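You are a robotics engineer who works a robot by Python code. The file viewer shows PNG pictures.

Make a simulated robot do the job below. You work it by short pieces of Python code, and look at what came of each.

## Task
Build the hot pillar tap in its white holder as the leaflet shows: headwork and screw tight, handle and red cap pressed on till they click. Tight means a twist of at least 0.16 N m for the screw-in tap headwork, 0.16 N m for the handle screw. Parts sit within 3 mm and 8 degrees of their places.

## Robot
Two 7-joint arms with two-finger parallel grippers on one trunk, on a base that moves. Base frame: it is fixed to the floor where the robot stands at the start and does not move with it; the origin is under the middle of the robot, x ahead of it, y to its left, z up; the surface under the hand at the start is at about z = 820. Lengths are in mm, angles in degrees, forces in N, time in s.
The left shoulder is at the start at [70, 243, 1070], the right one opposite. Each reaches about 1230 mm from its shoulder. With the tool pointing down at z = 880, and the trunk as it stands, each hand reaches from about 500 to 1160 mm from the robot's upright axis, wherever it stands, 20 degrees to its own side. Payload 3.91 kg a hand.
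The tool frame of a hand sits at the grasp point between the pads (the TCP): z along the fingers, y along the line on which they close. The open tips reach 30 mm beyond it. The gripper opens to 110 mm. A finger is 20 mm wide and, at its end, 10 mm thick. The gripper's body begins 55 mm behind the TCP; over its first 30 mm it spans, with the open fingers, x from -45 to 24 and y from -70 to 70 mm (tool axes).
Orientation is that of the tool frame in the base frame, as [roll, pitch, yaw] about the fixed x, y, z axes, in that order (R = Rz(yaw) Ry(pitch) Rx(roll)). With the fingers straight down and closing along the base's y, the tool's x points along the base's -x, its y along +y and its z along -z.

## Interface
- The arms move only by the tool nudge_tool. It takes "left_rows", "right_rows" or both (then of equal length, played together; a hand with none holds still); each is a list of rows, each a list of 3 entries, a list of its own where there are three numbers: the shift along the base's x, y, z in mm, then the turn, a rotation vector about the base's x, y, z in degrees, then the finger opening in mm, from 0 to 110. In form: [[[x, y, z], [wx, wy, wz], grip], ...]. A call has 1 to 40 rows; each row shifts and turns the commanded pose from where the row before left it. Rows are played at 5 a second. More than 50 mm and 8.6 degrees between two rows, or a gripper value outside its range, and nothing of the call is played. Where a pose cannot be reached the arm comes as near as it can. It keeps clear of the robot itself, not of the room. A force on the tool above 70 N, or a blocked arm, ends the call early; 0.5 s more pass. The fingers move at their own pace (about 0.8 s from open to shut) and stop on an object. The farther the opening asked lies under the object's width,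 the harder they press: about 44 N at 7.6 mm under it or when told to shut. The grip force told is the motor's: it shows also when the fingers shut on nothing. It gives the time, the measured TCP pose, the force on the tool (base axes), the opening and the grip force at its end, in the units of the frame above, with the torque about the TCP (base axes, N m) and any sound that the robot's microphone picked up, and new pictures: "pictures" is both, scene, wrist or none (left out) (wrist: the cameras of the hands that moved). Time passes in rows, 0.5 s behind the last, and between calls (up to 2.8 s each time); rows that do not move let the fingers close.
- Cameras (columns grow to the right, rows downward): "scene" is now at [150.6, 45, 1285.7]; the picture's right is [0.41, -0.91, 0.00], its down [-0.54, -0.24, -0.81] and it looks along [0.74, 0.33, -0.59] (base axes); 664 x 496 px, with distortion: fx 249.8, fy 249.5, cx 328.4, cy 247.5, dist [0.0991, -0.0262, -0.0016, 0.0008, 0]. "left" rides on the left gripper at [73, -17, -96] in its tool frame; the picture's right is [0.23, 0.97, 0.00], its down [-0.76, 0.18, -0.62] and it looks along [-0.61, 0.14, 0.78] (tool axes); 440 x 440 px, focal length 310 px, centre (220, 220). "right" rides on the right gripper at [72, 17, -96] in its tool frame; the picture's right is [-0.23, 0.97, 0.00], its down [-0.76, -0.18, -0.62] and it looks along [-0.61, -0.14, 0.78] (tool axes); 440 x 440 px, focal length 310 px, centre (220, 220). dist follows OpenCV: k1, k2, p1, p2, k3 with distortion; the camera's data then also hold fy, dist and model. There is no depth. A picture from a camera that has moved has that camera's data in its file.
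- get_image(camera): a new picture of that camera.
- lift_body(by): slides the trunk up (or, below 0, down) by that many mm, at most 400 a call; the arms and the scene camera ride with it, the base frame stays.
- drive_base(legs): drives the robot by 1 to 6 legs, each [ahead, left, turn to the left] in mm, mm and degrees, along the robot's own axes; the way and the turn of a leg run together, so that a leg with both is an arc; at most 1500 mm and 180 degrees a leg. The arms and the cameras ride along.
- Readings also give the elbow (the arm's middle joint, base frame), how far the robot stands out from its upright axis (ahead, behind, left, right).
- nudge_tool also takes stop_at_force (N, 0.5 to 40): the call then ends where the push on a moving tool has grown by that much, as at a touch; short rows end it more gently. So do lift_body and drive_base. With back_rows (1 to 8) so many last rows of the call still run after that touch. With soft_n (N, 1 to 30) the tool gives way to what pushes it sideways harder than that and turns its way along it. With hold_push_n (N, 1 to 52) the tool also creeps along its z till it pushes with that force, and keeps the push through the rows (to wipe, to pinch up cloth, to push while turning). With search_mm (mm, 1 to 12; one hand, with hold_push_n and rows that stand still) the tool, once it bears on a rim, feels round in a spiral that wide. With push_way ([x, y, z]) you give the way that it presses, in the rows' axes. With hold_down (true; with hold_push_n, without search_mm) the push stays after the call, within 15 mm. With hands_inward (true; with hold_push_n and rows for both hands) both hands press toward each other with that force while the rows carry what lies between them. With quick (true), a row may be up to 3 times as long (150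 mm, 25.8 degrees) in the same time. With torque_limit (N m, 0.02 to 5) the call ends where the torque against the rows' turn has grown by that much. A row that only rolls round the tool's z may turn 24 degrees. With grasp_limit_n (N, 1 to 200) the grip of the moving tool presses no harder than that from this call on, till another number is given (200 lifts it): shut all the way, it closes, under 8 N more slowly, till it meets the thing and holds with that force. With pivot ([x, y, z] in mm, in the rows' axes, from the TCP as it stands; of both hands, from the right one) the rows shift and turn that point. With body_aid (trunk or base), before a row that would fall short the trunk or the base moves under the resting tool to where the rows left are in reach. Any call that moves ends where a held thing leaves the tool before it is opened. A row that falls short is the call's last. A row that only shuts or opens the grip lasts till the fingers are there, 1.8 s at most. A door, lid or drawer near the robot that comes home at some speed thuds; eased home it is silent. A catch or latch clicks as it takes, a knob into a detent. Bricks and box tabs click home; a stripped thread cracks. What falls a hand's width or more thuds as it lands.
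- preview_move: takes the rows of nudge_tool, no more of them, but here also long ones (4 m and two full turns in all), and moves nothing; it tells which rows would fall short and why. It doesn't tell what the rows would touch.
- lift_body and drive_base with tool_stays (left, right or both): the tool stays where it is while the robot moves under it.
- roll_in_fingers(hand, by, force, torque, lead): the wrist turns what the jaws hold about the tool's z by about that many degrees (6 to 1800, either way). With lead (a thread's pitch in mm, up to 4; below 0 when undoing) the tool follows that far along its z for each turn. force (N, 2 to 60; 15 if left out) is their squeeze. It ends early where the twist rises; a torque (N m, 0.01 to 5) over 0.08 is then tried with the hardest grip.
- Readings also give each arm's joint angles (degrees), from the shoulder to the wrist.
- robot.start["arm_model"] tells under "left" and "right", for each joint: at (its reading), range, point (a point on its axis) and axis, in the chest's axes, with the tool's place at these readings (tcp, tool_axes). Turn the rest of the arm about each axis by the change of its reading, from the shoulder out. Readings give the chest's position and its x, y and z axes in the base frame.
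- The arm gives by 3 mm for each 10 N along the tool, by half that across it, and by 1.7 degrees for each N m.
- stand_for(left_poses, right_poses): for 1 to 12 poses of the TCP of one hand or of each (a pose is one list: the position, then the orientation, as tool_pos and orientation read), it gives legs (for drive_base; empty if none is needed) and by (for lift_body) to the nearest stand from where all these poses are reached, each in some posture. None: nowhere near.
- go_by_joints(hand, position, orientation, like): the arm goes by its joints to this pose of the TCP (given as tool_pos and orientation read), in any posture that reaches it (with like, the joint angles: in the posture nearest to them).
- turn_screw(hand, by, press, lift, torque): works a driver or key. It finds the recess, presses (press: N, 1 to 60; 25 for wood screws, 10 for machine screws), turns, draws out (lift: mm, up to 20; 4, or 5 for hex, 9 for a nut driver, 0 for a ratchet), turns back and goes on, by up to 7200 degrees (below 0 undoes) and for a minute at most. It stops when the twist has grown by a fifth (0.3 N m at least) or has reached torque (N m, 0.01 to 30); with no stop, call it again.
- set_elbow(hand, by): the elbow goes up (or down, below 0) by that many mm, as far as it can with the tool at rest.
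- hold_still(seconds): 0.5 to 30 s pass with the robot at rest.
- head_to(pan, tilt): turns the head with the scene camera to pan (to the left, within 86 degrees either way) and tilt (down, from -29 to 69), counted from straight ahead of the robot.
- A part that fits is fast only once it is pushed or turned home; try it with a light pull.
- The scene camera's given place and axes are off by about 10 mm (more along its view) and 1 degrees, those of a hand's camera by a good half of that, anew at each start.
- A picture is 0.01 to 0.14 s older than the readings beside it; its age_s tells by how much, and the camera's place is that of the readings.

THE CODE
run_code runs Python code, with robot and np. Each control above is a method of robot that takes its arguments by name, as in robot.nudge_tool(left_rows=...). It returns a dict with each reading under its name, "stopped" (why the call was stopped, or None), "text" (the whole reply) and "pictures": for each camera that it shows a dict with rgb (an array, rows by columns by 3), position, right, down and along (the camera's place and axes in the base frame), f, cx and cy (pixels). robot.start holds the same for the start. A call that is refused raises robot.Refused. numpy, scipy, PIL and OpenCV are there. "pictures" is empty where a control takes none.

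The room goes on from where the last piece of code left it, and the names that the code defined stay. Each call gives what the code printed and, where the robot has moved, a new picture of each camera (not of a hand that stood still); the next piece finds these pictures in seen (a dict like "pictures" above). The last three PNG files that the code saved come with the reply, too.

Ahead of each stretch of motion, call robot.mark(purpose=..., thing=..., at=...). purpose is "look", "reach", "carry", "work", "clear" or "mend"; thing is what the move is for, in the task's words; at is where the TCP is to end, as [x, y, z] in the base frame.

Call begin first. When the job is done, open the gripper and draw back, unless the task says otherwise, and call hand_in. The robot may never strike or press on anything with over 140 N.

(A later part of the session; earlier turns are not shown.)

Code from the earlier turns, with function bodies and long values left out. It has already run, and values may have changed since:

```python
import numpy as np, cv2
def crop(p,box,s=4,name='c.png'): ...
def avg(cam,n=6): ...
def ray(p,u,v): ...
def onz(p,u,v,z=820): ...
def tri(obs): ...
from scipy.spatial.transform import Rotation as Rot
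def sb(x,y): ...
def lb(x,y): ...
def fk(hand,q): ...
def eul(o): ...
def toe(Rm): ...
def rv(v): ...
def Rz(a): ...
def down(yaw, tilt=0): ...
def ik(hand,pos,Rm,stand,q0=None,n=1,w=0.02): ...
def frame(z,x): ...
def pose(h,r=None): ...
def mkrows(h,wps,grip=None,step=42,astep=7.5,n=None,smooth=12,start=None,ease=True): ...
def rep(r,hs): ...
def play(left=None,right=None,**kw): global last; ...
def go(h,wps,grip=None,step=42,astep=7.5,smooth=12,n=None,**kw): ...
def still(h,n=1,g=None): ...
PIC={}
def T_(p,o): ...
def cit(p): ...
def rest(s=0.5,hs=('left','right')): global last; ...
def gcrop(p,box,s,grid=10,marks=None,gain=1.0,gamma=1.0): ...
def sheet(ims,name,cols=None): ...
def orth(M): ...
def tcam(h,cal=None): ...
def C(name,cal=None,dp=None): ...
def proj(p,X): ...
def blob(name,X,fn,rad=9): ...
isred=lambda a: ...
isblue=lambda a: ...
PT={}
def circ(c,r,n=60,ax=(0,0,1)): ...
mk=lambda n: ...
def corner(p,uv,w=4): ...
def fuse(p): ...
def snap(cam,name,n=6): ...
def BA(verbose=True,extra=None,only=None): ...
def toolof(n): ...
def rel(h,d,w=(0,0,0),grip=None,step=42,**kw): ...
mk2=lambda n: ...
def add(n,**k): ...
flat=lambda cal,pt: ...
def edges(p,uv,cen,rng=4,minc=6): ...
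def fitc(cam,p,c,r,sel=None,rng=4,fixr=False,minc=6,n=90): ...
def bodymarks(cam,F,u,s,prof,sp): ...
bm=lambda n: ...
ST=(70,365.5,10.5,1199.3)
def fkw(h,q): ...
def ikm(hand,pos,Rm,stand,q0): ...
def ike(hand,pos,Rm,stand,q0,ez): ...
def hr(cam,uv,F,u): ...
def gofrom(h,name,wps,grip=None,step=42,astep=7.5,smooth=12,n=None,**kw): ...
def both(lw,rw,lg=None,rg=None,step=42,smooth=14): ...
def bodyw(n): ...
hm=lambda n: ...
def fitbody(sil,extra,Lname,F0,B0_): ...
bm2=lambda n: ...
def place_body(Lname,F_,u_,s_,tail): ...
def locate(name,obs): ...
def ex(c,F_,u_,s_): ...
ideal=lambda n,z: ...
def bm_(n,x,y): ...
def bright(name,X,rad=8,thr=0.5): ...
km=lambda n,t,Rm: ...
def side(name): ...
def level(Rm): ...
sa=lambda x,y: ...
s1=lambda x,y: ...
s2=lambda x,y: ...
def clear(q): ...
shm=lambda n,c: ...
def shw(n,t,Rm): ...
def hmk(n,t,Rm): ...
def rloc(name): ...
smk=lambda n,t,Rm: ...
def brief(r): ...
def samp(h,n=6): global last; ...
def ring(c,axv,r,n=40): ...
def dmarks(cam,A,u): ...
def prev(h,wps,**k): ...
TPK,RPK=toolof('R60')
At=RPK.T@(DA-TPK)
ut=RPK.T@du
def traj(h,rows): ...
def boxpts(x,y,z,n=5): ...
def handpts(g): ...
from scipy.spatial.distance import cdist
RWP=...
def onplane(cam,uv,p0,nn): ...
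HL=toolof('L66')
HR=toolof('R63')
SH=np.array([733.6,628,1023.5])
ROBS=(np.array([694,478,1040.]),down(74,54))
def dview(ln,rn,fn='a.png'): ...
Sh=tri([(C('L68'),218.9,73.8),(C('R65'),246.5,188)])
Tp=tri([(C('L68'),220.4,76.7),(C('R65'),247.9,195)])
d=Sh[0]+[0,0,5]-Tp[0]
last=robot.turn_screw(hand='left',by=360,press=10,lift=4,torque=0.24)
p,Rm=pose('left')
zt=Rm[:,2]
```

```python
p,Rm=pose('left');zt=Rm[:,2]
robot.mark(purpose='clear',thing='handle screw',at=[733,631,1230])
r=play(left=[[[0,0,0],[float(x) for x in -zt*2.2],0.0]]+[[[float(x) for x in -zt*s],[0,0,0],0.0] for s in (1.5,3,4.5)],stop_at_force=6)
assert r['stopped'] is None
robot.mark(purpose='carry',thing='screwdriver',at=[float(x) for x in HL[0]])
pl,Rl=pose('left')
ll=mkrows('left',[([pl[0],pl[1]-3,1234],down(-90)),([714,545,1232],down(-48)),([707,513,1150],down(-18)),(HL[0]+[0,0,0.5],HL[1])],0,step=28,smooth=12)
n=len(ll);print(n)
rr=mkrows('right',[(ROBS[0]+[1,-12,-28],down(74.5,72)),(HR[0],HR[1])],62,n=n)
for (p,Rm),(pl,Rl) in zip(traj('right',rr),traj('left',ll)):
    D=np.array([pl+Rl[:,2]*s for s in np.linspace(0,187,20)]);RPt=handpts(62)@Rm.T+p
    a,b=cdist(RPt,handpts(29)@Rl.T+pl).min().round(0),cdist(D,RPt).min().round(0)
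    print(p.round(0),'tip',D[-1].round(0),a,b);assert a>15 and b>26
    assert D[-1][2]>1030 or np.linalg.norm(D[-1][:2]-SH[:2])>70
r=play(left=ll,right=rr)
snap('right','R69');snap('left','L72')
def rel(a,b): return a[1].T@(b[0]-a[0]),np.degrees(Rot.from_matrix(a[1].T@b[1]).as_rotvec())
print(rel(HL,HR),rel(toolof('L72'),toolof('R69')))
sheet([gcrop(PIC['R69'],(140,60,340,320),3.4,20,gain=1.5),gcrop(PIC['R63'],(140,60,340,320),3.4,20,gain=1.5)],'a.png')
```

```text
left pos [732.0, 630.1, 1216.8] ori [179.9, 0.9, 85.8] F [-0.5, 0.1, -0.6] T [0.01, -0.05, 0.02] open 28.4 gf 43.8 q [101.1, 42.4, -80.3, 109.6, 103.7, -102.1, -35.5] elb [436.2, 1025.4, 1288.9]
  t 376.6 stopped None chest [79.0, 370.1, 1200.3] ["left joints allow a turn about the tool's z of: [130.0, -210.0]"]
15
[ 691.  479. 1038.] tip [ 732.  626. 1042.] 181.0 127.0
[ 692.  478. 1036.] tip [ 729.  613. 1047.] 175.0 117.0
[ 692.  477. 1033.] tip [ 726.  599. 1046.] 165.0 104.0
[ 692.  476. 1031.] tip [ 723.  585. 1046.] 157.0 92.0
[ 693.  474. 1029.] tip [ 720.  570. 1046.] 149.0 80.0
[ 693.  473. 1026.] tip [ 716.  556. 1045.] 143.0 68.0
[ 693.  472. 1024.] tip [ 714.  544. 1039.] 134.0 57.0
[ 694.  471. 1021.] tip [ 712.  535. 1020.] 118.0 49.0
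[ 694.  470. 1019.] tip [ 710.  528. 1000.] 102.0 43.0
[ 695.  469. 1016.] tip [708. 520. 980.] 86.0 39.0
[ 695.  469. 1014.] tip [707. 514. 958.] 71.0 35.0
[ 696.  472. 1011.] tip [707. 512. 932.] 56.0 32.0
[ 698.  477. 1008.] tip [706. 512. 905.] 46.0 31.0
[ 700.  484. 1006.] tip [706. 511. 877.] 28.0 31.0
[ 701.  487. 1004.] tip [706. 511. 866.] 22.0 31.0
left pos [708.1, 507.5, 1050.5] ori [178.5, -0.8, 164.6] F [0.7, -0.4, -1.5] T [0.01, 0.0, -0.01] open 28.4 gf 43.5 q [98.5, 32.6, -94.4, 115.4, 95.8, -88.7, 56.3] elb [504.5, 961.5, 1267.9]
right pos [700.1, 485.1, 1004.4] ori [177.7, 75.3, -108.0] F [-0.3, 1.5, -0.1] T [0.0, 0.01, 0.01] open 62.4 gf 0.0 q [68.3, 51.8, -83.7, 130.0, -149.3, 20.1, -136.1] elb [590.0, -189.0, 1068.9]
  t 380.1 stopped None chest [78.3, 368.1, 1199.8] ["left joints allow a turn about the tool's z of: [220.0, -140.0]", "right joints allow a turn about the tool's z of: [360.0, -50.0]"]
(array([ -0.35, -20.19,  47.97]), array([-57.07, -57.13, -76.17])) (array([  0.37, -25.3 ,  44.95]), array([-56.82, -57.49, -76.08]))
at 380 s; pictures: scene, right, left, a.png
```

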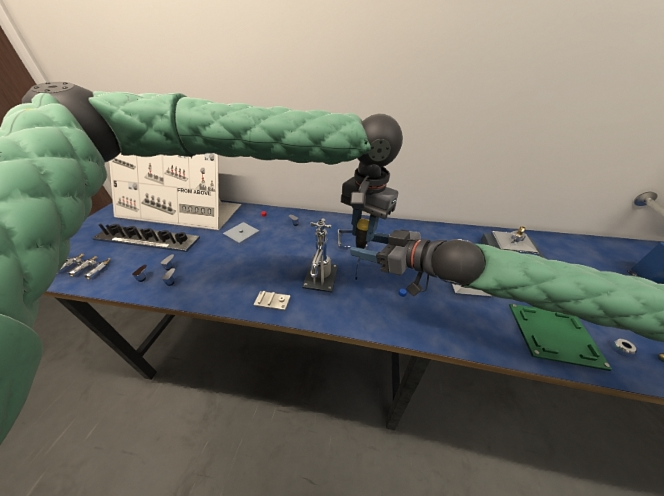

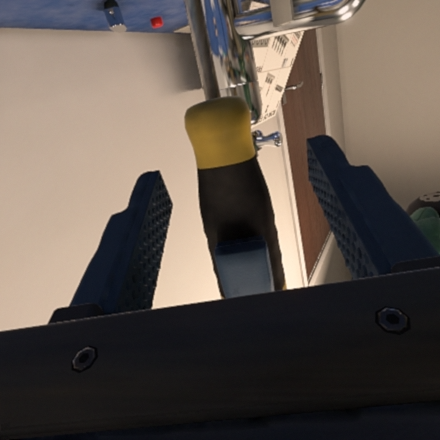

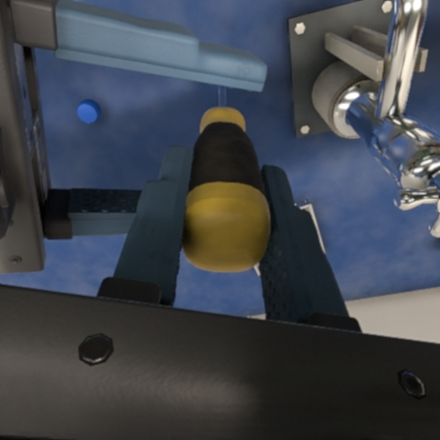

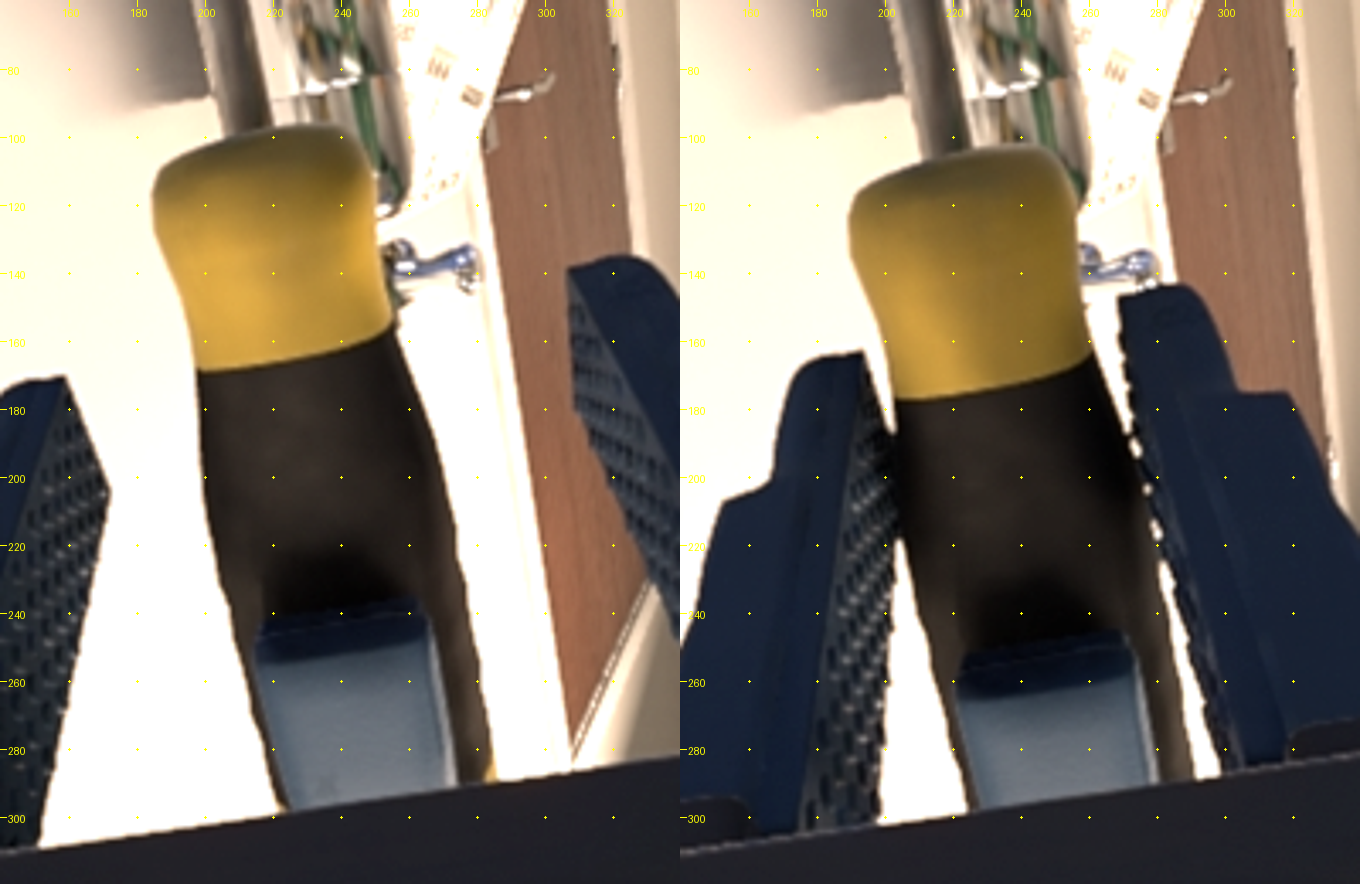

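```python
tl_,Rl=toolof('L72');t,Rm=toolof('R69')
d=Rl@(rel(HL,HR)[0]-rel((tl_,Rl),(t,Rm))[0])*0.85-Rm[:,1]*0.4;print(d)
robot.mark(purpose='reach',thing='screwdriver',at=[float(x) for x in t+d])
r=play(right=[[[float(x) for x in d/2],[0,0,0],42.0]]*2,stop_at_force=5)
r=play(right=still('right',3,0),grasp_limit_n=200)
snap('right','R70');snap('left','L73')
print(rel(HL,HR),rel(toolof('L73'),toolof('R70')))
sheet([gcrop(PIC['R70'],(140,60,340,320),3.4,20,gain=1.5),gcrop(PIC['R63'],(140,60,340,320),3.4,20,gain=1.5)],'a.png')
ob=[]
for n in ['L67','L68','R64','R61','R51','S13','S18','S4','S0']:
    uv=blob(n,PT['red'],isred,11 if n[0]!='S' else 7)
    if uv: ob.append((C(n),*uv));print(n,np.round(uv,1))
RC=tri(ob);print(RC)
```

```text
[ 2.12  4.   -2.47]
right pos [703.5, 489.5, 1002.7] ori [177.3, 75.1, -108.3] F [-0.8, -0.3, 0.1] T [-0.01, 0.0, 0.01] open 42.1 gf 0.0 q [68.1, 51.2, -83.7, 129.5, -149.4, 20.1, -136.2] elb [590.4, -186.9, 1065.1]
  t 380.9 stopped None chest [78.6, 368.1, 1199.8] ["right joints allow a turn about the tool's z of: [360.0, -50.0]"]
right pos [702.5, 490.8, 1004.2] ori [178.0, 74.8, -107.7] F [2.6, 0.2, -0.1] T [0.04, 0.09, 0.04] open 30.9 gf 43.9 q [68.6, 51.2, -84.0, 129.6, -149.0, 20.4, -136.3] elb [591.5, -185.4, 1070.0]
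  t 382.1 stopped None chest [78.5, 368.0, 1199.8] ['left_mean force: [-1.56, -0.08, -1.18]', 'right_mean force: [1.56, 0.14, 0.35]', "right joints allow a turn about the tool's z of: [360.0, -50.0]"]
(array([ -0.35, -20.19,  47.97]), array([-57.07, -57.13, -76.17])) (array([  0.09, -18.78,  45.72]), array([-56.51, -57.33, -76.43]))
L67 [419.6 167.5]
L68 [422.1 172.5]
R64 [184.9 119.7]
R61 [155.8  22.8]
R51 [210.9 201.1]
S13 [263.1 212.1]
S18 [263.3 213.2]
S4 [264.1 213.2]
S0 [212.8 182.6]
(array([957.19, 977.54, 830.21]), [1.81, 0.76, 0.76, 0.97, 1.03, 0.51, 0.58, 0.58, 0.57])
at 382 s; pictures: scene, right, a.png
```

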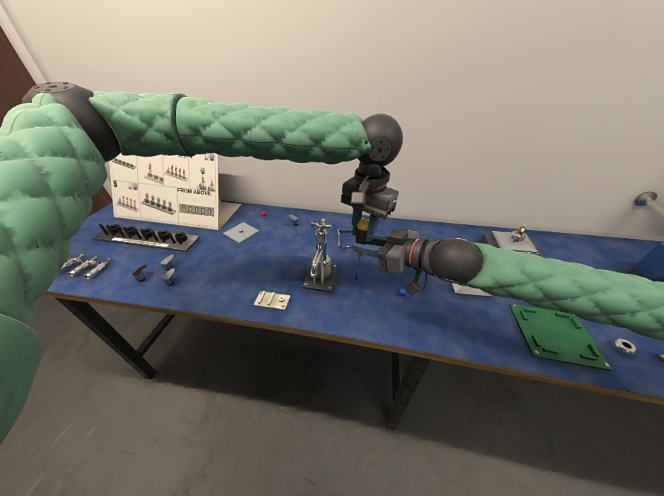

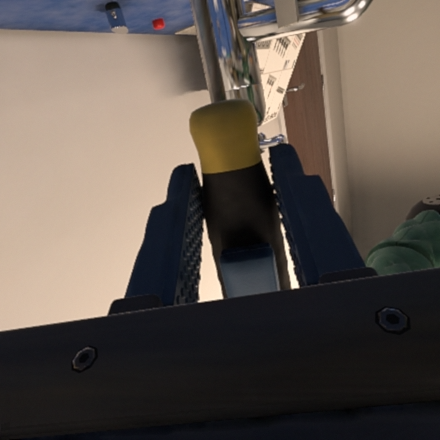

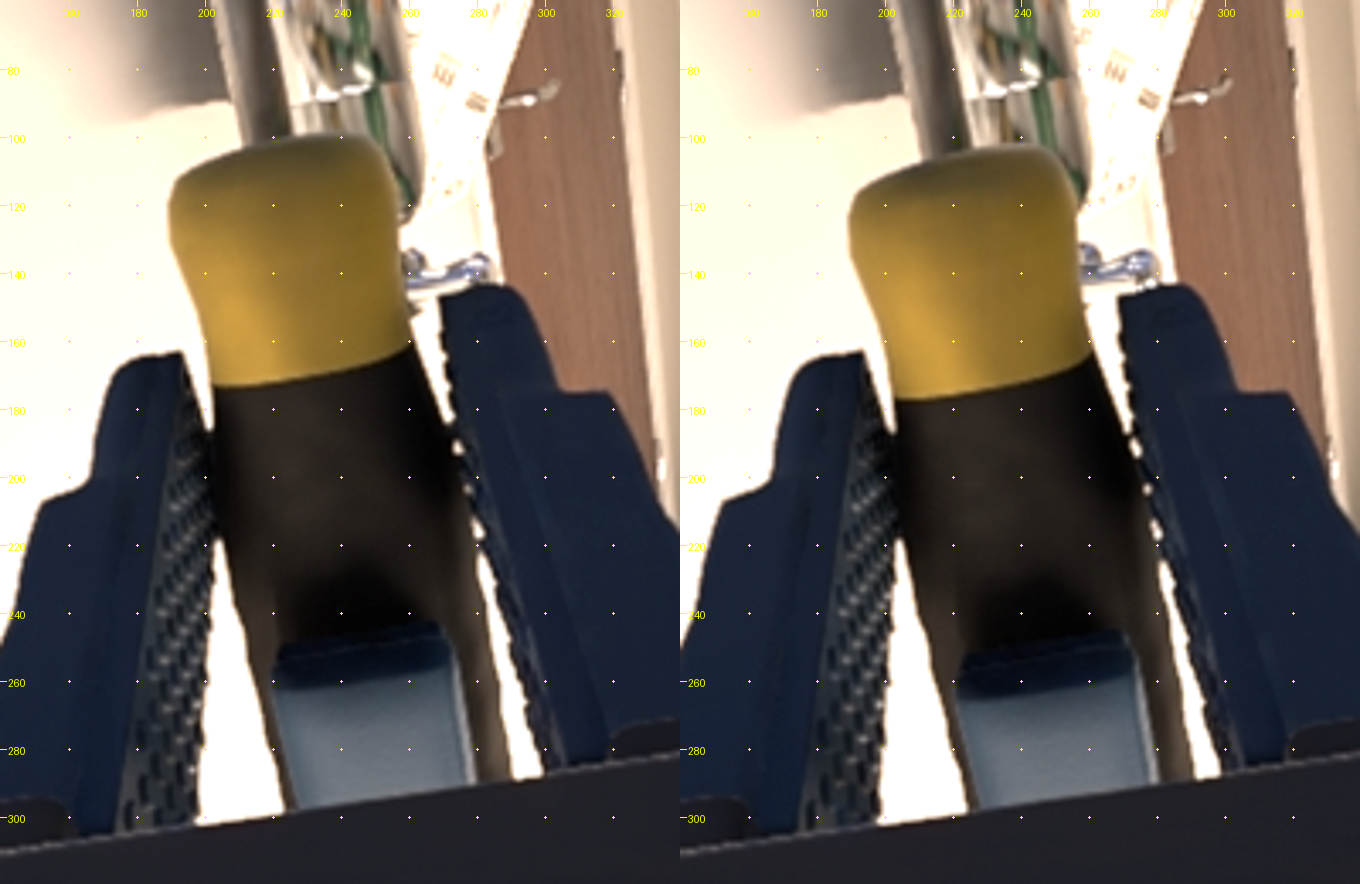

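```python
sheet([gcrop(PIC['S18'],(90,120,330,250),5,10),gcrop(PIC['S0'],(60,95,260,215),5,10),gcrop(PIC['R64'],(130,70,340,240),5,10),gcrop(PIC['L68'],(300,70,440,230),5,10)],'a.png',2)
```

```text
at 382 s; pictures: none, as the robot has not moved
```

```python
sheet([gcrop(PIC['S18'],(90,120,290,250),5,10),gcrop(PIC['S0'],(60,95,260,215),5,10),gcrop(PIC['R64'],(130,70,330,240),5,10),gcrop(PIC['L68'],(300,70,440,230),5,10)],'c.png',2);print('ok')
```

```text
ok
at 382 s; pictures: c.png
```

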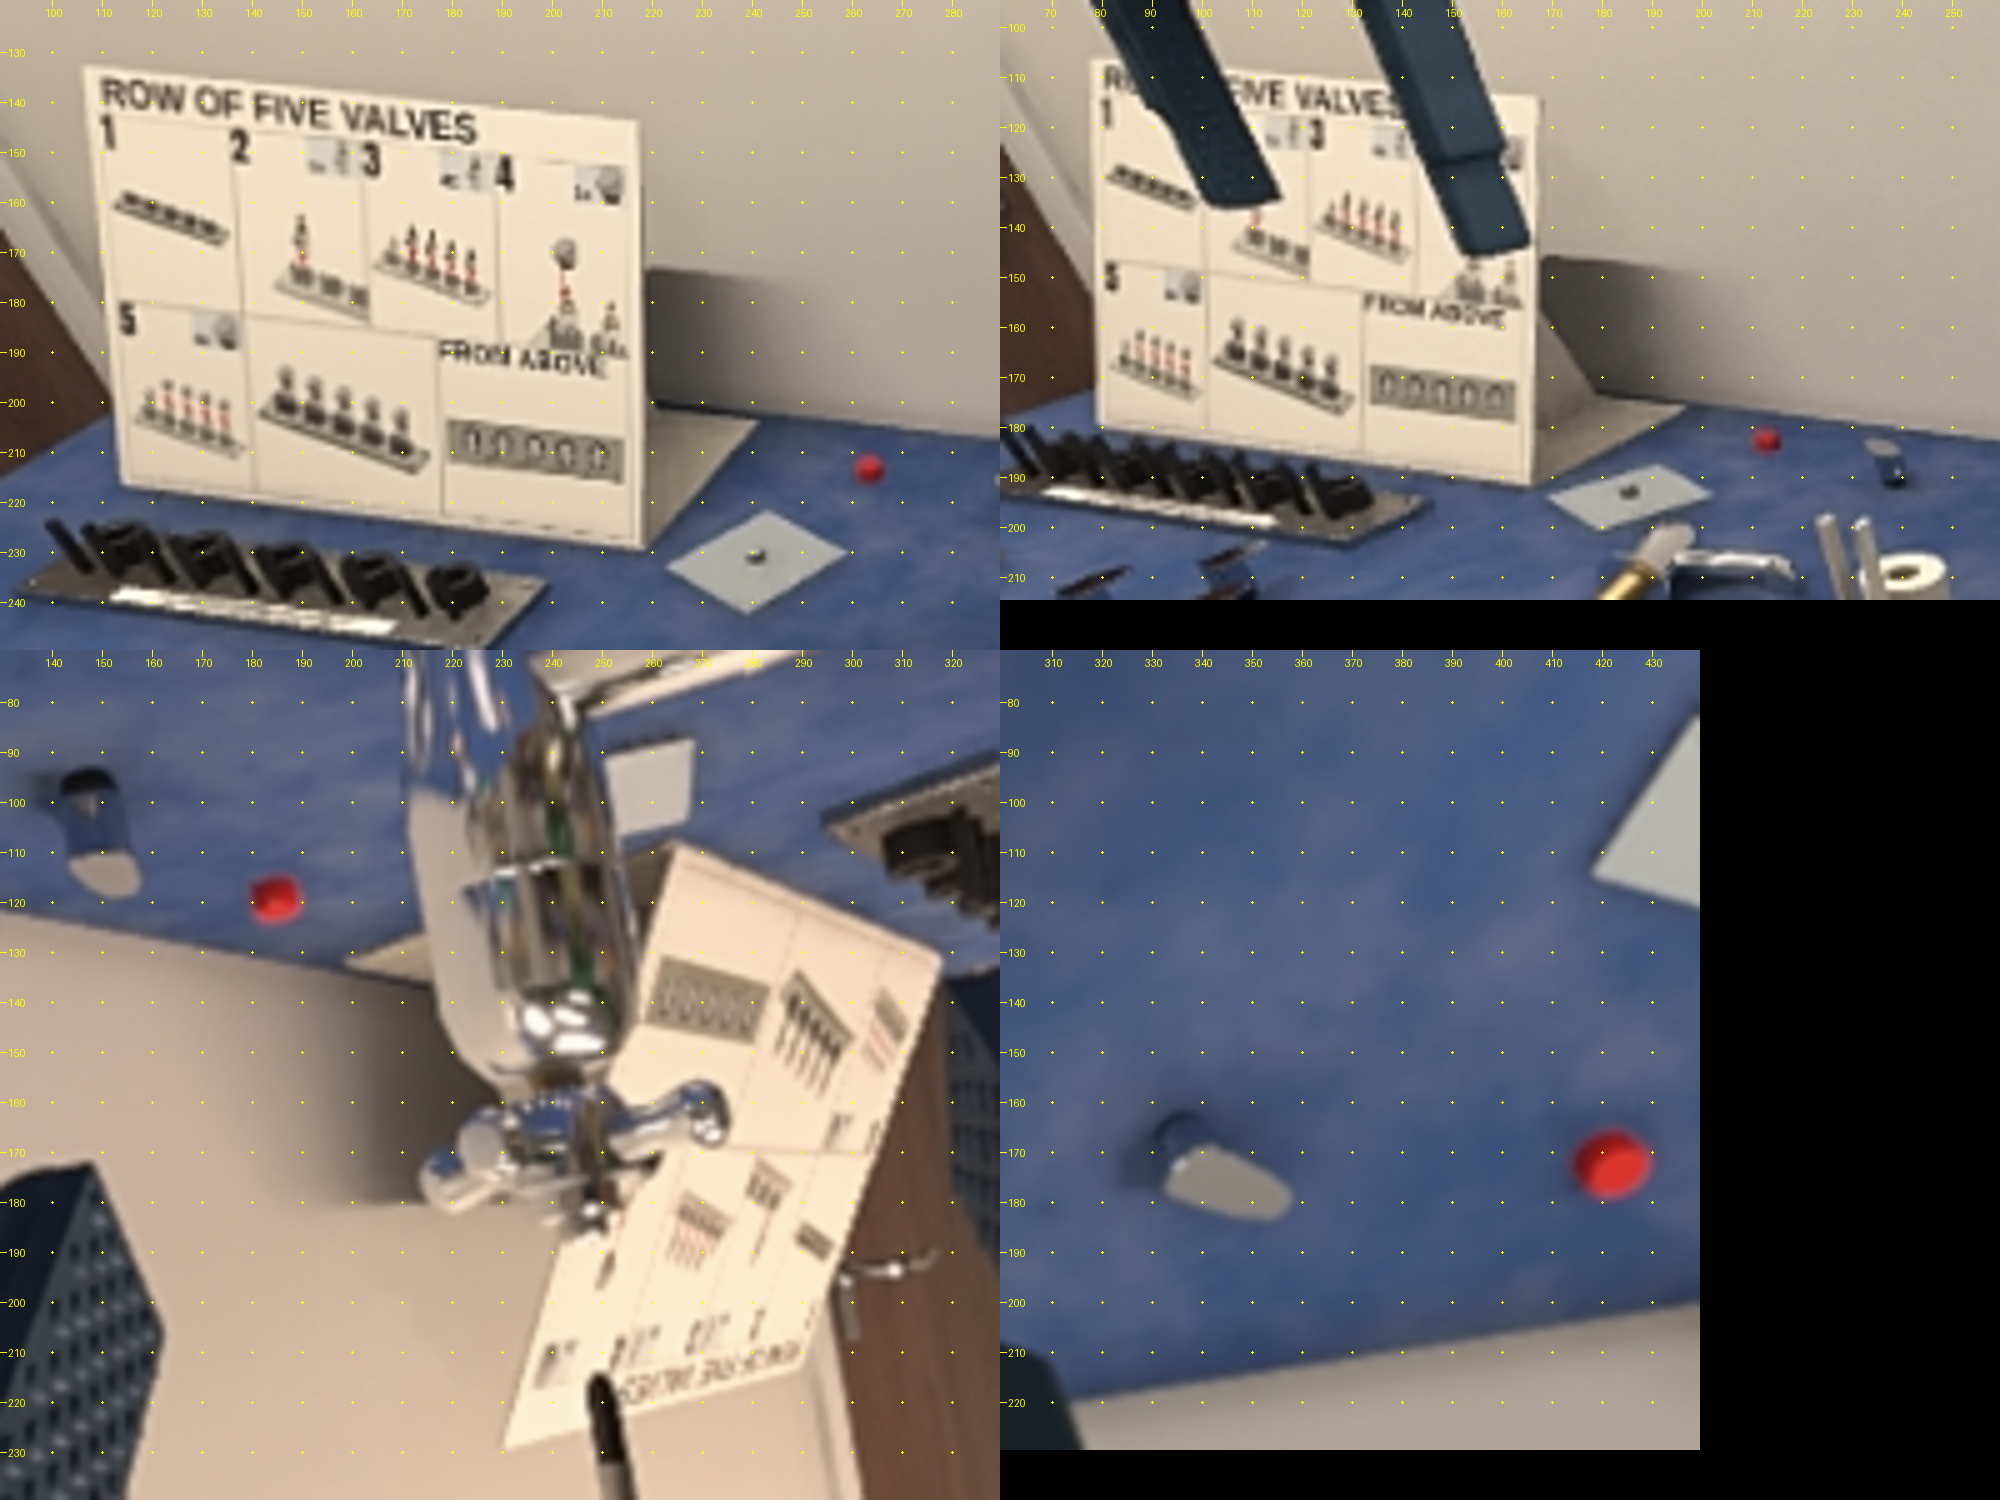

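```python
LTR=tri([(C('S18'),217.3,143.8),(C('S0'),167.3,114),(C('R64'),230.3,229.3)]);print('top near',LTR)
LTL=tri([(C('S18'),106,132.7),(C('S0'),77.7,106.3),(C('R64'),289,213.5)]);print('top far',LTL)
LBR=tri([(C('S18'),218.5,229.3),(C('S0'),166,191.5),(C('R64'),265,107.7)]);print('bot near',LBR)
print('foot',tri([(C('S18'),241.5,204),(C('S0'),197,176),(C('R64'),198,132)]))
W1=onz(C('L68'),315,219.5,820.5);W2=onz(C('L68'),438,200,820.5);print(W1,W2,onz(C('S18'),288,207,820.5),onz(C('R64'),132,122,820.5),onz(C('R64'),195,133.3,820.5))
wd=(W2-W1)/np.linalg.norm(W2-W1);wn=np.array([wd[1],-wd[0],0]);print(np.degrees(np.arctan2(wn[1],wn[0])),(W1-RC[0])@wn)
for yw,tl in ((10,0),(10,8),(30,10),(55,10)):
    Rm=down(yw,tl);p=np.array([957.2,977.5,850]);o=ike('left',p,Rm,ST,last['left_joint angles'],1180)
    Hp=handpts(34)@Rm.T+p;wr=p-Rm[:,2]*260
    edge=np.r_[np.linspace(LTR[0],LBR[0],30),np.linspace(LTR[0],LTL[0],30)]
    print(yw,tl,o,'wall',((W1-Hp)@wn).min().round(0),'leaf',cdist(Hp,edge).min().round(0),'forearm',cdist(np.linspace(wr,o[3],30),edge).min().round(0))
sheet([gcrop(PIC['S16'],(370,200,500,300),8,10,gain=1.4),gcrop(PIC['R60'],(0,130,70,210),10,10),gcrop(PIC['R59'],(30,105,100,170),10,10)],'a.png',2)
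```

```text
top near (array([ 948.67, 1102.1 , 1088.44]), [0.51, 0.45, 0.41])
top far (array([ 874.72, 1514.15, 1088.68]), [0.46, 3.02, 3.43])
bot near (array([ 802.  , 1074.26,  827.79]), [0.99, 0.56, 0.44])
foot (array([ 991.06, 1107.42,  826.54]), [0.11, 0.1, 0.21])
[1067.33  809.95  820.5 ] [1027.   1038.17  820.5 ] [1052.32  915.35  820.5 ] [1049.56  917.05  820.5 ] [1011.37 1131.27  820.5 ]
10.022926201292352 79.29099294708932
10 0 (array([  89.,   39., -108.,   59.,   99.,  -74.,   18.]), 0.0, 39.4, array([ 469., 1007., 1180.])) wall -1.0 leaf 57.0 forearm 126.0
10 8 (array([  89.,   43., -107.,   66.,   93.,  -66.,   23.]), 0.0, 40.4, array([ 446., 1028., 1180.])) wall 17.0 leaf 54.0 forearm 135.0
30 10 (array([  89.,   43., -107.,   67.,   89.,  -66.,   46.]), 0.0, 40.5, array([ 446., 1029., 1180.])) wall 10.0 leaf 62.0 forearm 151.0
55 10 (array([  89.,   41., -107.,   66.,   87.,  -70.,   71.]), 0.0, 40.3, array([ 456., 1020., 1180.])) wall 5.0 leaf 57.0 forearm 163.0
at 382 s; pictures: a.png
```

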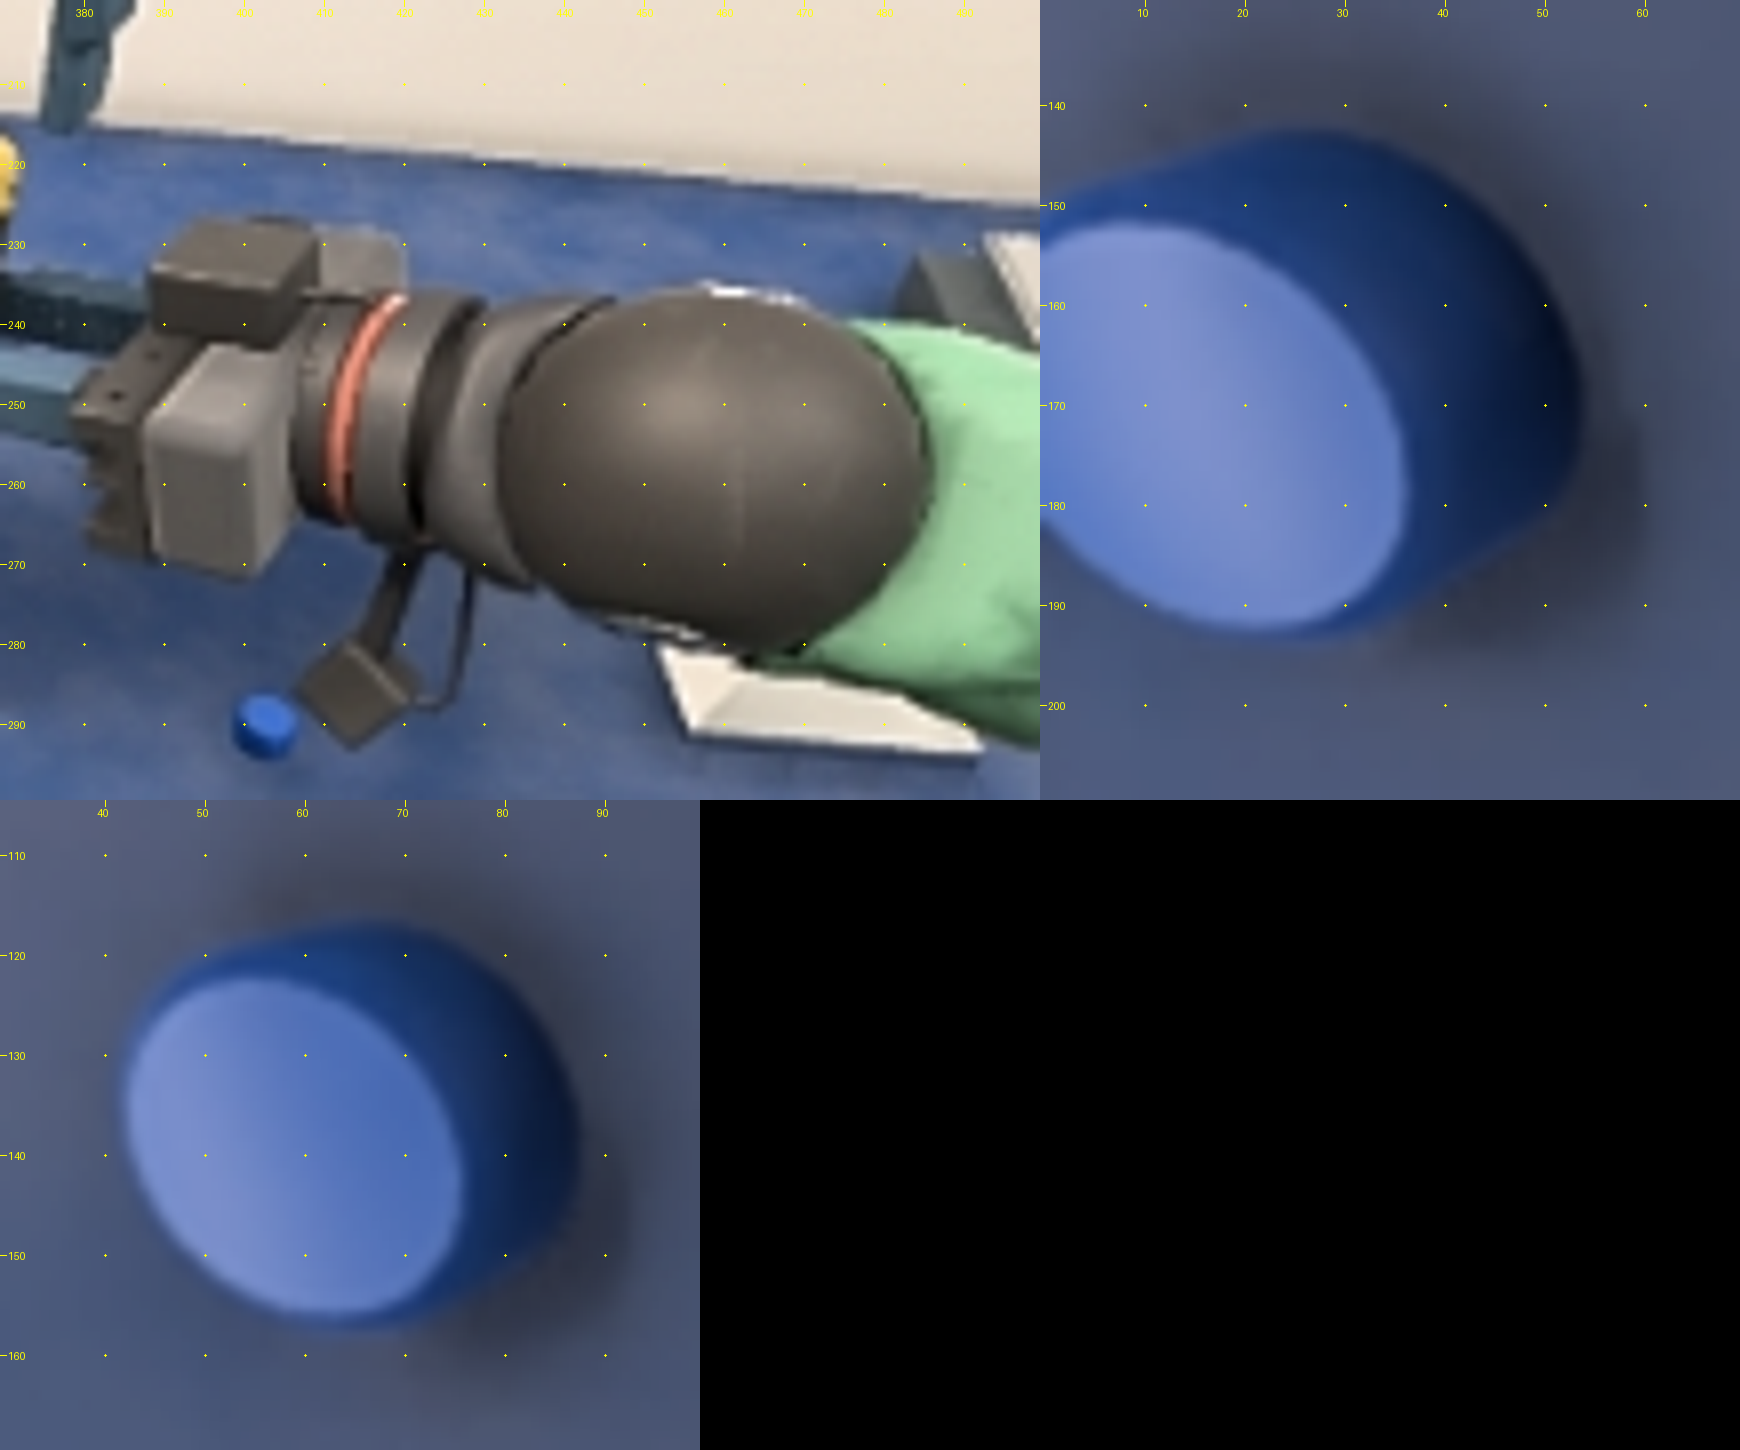

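```python
def handpts(g):
    sph=np.random.RandomState(0).randn(200,3);sph=sph/np.linalg.norm(sph,axis=1)[:,None]*55+[0,0,-205]
    return np.r_[boxpts((-10,10),(g/2,g/2+12),(-55,28)),boxpts((-10,10),(-g/2-12,-g/2),(-55,28)),boxpts((-45,24),(-70,70),(-85,-55)),boxpts((-48,30),(-70,70),(-125,-85)),boxpts((-42,42),(-42,42),(-190,-125)),boxpts((55,100),(-38,38),(-130,-82)),sph]
RCP=np.array([957.2,977.5,833.])
r=play(left=still('left',1,48),right=still('right',1,0))
assert r['stopped'] is None and r['right_opening']>25
pl,Rl=pose('left')
rr=still('right',3,0)+mkrows('right',RWP[::-1]+[(TPK+[0,0,12],RPK)],0,smooth=16,astep=7.2);n=len(rr)
l1=[[[float(x) for x in -Rl[:,2]*s],[0,0,0],48.0] for s in (16,26,26)]
ll=l1+mkrows('left',[([745,640,1122],down(-8)),([900,900,1010],down(8)),([950,974,930],down(10)),([RCP[0]-1,RCP[1],884],down(10))],38,n=n-3,smooth=22,start=(pl-Rl[:,2]*68,Rl))
edge=np.r_[np.linspace(LTR[0],LBR[0],30),np.linspace(LTR[0],LTL[0],30)]
mm=[]
for (p,Rm),(pl,Rl) in zip(traj('right',rr),traj('left',ll)):
    LP=handpts(48)@Rl.T+pl;D=np.array([p+Rm@(At+s*ut) for s in (0,100,150,205)])
    mm.append([cdist(handpts(30)@Rm.T+p,LP).min(),cdist(D,LP).min(),((W1-LP)@wn).min(),cdist(LP,edge).min(),cdist(LP,[SH]).min(),D[0][2]])
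print(np.round(mm,0)[:7],np.min(mm,0))
print(robot.preview_move(left_rows=ll,right_rows=rr)['text'])
robot.mark(purpose='carry',thing='screwdriver',at=[float(x) for x in TPK])
r=play(left=ll,right=rr)
snap('right','R71');snap('left','L74');snap('scene','S19')
print(toolof('R71')[0],toolof('L74')[0])
sheet([gcrop(PIC['R71'],(140,0,340,300),3,20),gcrop(PIC['L74'],(170,90,280,200),8,10,[(proj(C('L74'),circ(RCP,9,40)),(0,255,0))])],'a.png')
```

```text
left pos [707.6, 507.8, 1050.5] ori [178.1, -0.7, 165.0] F [0.3, -0.3, 0.3] T [-0.03, 0.02, -0.01] open 48.3 gf 0.0 q [98.6, 32.6, -94.5, 115.6, 95.6, -88.8, 56.9] elb [504.8, 959.5, 1266.3]
right pos [702.4, 490.6, 1003.9] ori [178.2, 74.8, -107.6] F [-0.1, -0.1, 0.6] T [-0.01, 0.02, 0.03] open 30.9 gf 44.3 q [68.6, 51.3, -84.0, 129.6, -149.0, 20.4, -136.3] elb [591.5, -185.4, 1070.0]
  t 383.3 stopped None chest [78.5, 367.9, 1199.8] ['left_mean force: [-0.67, 0.15, -0.03]', 'right_mean force: [0.84, -0.27, -0.02]', "left joints allow a turn about the tool's z of: [220.0, -140.0]", "right joints allow a turn about the tool's z of: [360.0, -50.0]"]
[[ 20.  25. 334. 560.  88. 864.]
 [ 23.  23. 334. 568.  97. 864.]
 [ 35.  31. 334. 575. 112. 864.]
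 [ 57.  20. 328. 559. 100. 865.]
 [ 91.  45. 318. 532.  83. 866.]
 [114.  84. 307. 506.  72. 868.]
 [135. 114. 297. 479.  70. 868.]] [ 20.17  20.38  26.18  53.47  60.41 840.5 ]
every row is in reach
left pos [955.5, 974.6, 883.9] ori [-179.6, 0.2, -170.3] F [0.2, -0.2, -0.1] T [0.0, 0.0, 0.01] open 38.4 gf 0.0 q [86.6, 41.5, -97.5, 62.2, 92.3, -79.3, 19.8] elb [452.0, 1021.3, 1168.5]
right pos [838.8, 388.6, 864.2] ori [179.6, -12.0, 111.8] F [-0.1, 0.0, 0.1] T [0.01, -0.01, 0.02] open 30.8 gf 44.0 q [61.2, 39.7, -67.1, 103.3, -103.2, 88.8, -43.1] elb [625.6, -98.0, 1000.5]
  t 390.1 stopped None chest [81.4, 371.7, 1199.4] ["left joints allow a turn about the tool's z of: [190.0, -150.0]", "right joints allow a turn about the tool's z of: [220.0, -130.0]"]
[838.88 389.16 864.62] [955.52 974.82 884.24]
at 390 s; pictures: scene, right, left, a.png
```

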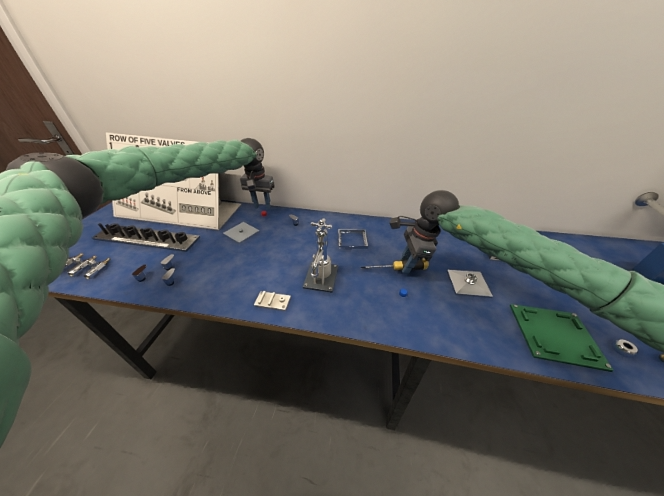

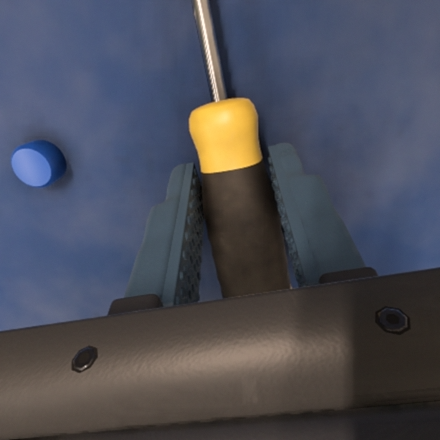

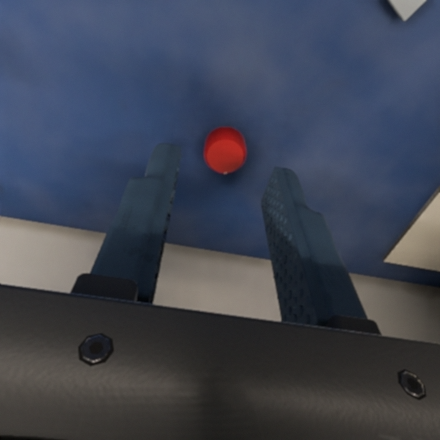

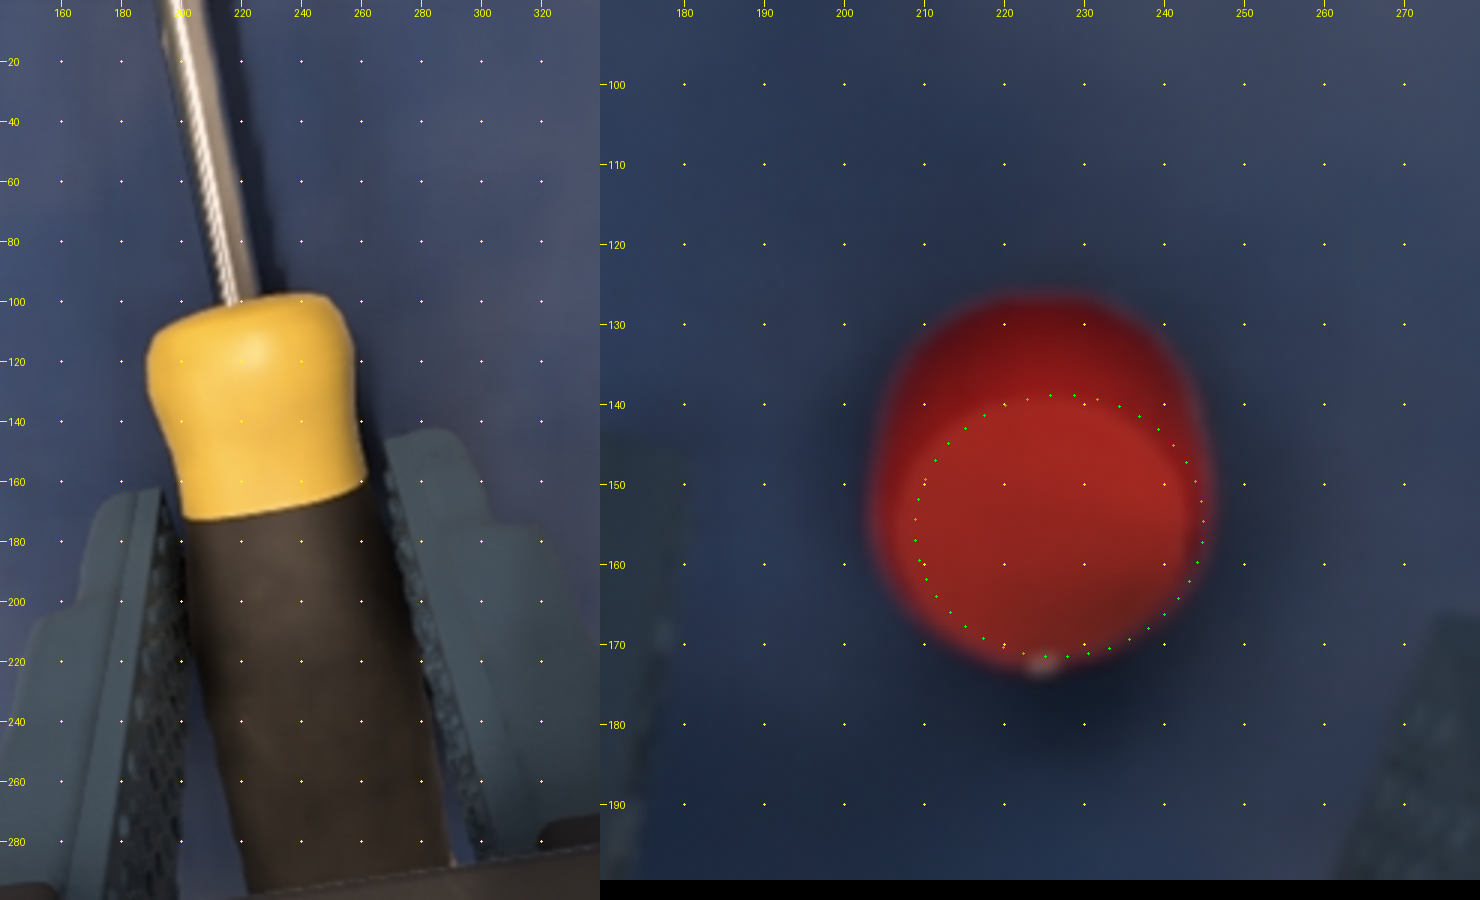

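```python
r=play(right=[[[0,-0.3,-s],[0,0,0],0.0] for s in (4,3,2,1.5,1.5,1.5,1.5)],stop_at_force=3)
snap('right','R72');print(toolof('R72')[0])
cam=C('L74');p=PIC['L74']
cb=fitc(cam,p,[957,976.5,820.5],11,sel=lambda u,v:v<139,rng=3);print(cb[:3])
for z in (832,833,834,835):
    ct=fitc(cam,p,list(onz(cam,224.8,154.7,z)),9,rng=1.5,minc=3);print(ct[:3])
for uv in ((202.6,153),(246.6,153)): print(onz(cam,*uv,832))
sheet([gcrop(p,(190,110,260,185),12,5,[(proj(cam,circ(cb[0],cb[1],40)),(0,255,0))],gain=1.5)],'a.png')
```

```text
right pos [838.2, 387.4, 854.1] ori [179.6, -12.0, 111.8] F [-0.1, -1.8, 0.8] T [0.01, 0.03, -0.01] open 30.8 gf 44.0 q [60.5, 39.9, -67.3, 103.0, -103.6, 88.0, -43.6] elb [622.2, -99.8, 994.2]
  t 392.0 stopped stopped in row 7 (right hand): the force on the tool changed by as much as was asked; the commanded pose now lies on the row's line, as far along as the tool got chest [81.2, 371.6, 1199.4] ["right joints allow a turn about the tool's z of: [230.0, -130.0]", "stopped in row 7 (right hand): the force on the tool changed by as much as was asked; the commanded pose now lies on the row's line, as far along as the tool got"]
[838.93 386.2  854.1 ]
(array([958.13, 976.75, 820.5 ]), 10.56, 0.04)
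(array([958.13, 976.71, 832.  ]), 9.18, 0.05)
(array([957.67, 976.5 , 833.  ]), 9.15, 0.05)
(array([957.19, 976.28, 834.  ]), 9.11, 0.04)
(array([956.72, 976.05, 835.  ]), 9.08, 0.03)
[960.96 965.92 832.  ]
[952.39 986.12 832.  ]
at 392 s; pictures: scene, right, a.png
```

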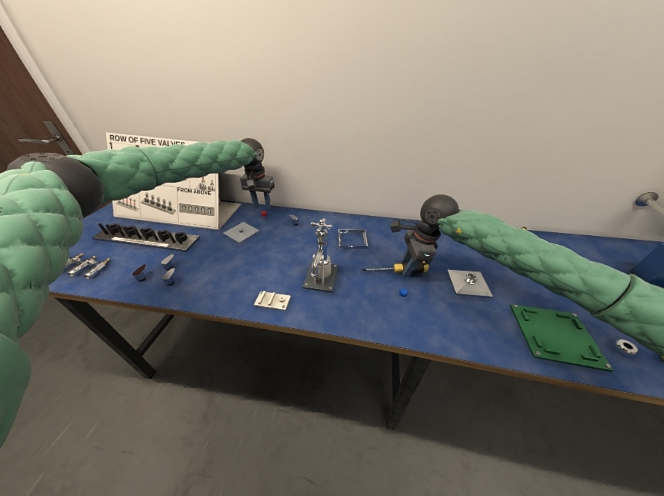

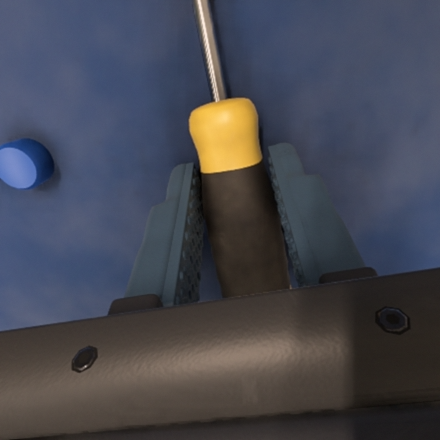

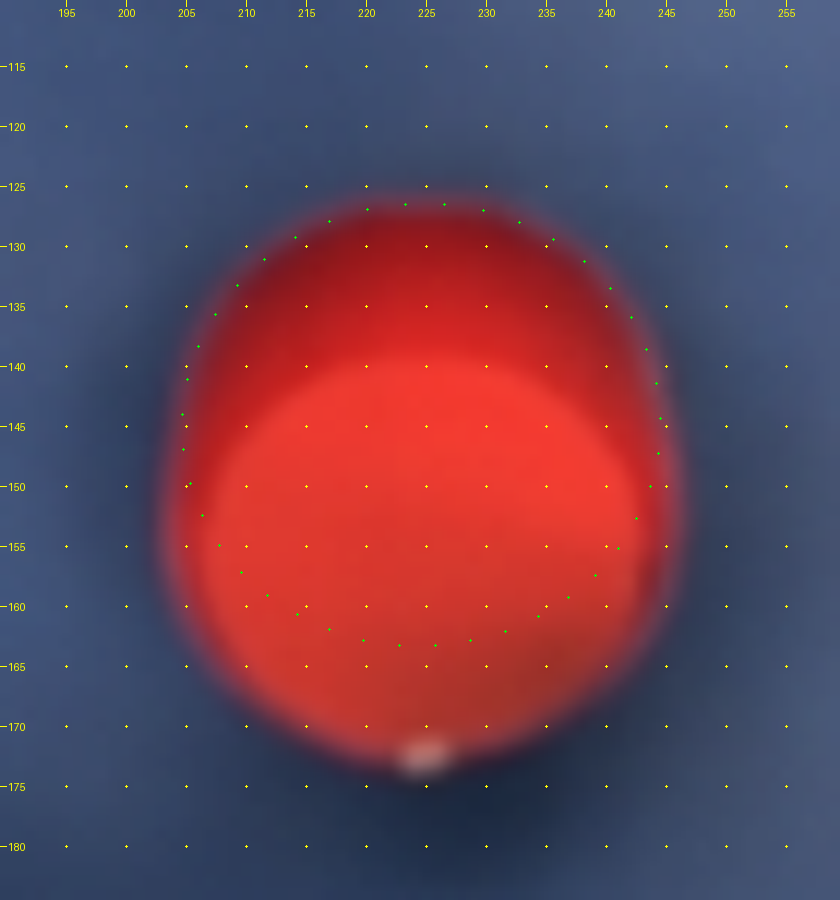

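```python
RCP=np.array([958.1,976.7,832.]);t,Rm=toolof('L74')
robot.mark(purpose='clear',thing='screwdriver',at=[790,300,990])
r=play(right=still('right',1,54))
pr,Rr=pose('right')
rr=mkrows('right',[(pr-Rr[:,2]*60,Rr),([790,300,990],down(-55,0))],54,step=30);n=len(rr)
ll=mkrows('left',[([RCP[0],RCP[1],870],down(10)),([RCP[0],RCP[1],857],down(10))],34,n=n,start=(t,Rm),smooth=4)
robot.mark(purpose='reach',thing='red cap',at=[958.1,976.7,851])
r=play(left=ll,right=rr)
snap('left','L75');t,Rm=toolof('L75');print(t)
cam=C('L75');ct=fitc(cam,PIC['L75'],RCP,9.15,rng=2.5,minc=3);print(ct[:3])
uv74=proj(C('L74'),RCP)[0];uv75=proj(cam,ct[0])[0]
sheet([gcrop(PIC['L75'],(185,130,265,215),10,5,[(proj(cam,circ(ct[0],ct[1],40)),(0,255,0)),(proj(cam,np.array([[t[0],t[1],832]])),(255,255,255)),(uv75,(0,255,0))],gain=1.5)],'a.png')
```

```text
right pos [838.9, 387.0, 852.9] ori [179.6, -12.0, 111.7] F [0.3, -0.8, -0.5] T [-0.02, 0.0, -0.02] open 53.6 gf 0.1 q [60.5, 39.8, -67.4, 102.9, -103.6, 88.1, -43.6] elb [622.1, -97.9, 999.4]
  t 392.5 stopped None chest [81.5, 371.8, 1199.3] ['left_mean force: [-0.29, 0.22, -0.02]', 'right_mean force: [-0.09, -0.69, 0.33]', "right joints allow a turn about the tool's z of: [230.0, -130.0]"]
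left pos [956.3, 977.3, 857.8] ori [180.0, -0.1, -170.4] F [0.3, 0.9, 0.4] T [0.01, 0.02, -0.02] open 34.5 gf 0.1 q [84.7, 40.6, -97.3, 60.5, 91.6, -78.2, 19.0] elb [456.3, 1020.9, 1153.9]
right pos [791.4, 298.2, 991.3] ori [179.8, -0.1, 124.8] F [-0.7, 0.5, 0.1] T [-0.02, 0.01, 0.01] open 53.6 gf 0.1 q [69.7, 48.3, -66.3, 115.9, -99.2, 102.7, -50.4] elb [613.9, -165.8, 1081.6]
  t 394.5 stopped None chest [80.0, 371.2, 1199.9] ["left joints allow a turn about the tool's z of: [190.0, -150.0]", "right joints allow a turn about the tool's z of: [220.0, -120.0]"]
[956.78 977.93 858.05]
(array([958.77, 978.04, 832.  ]), 9.41, 0.09)
at 394 s; pictures: scene, right, left, a.png
```

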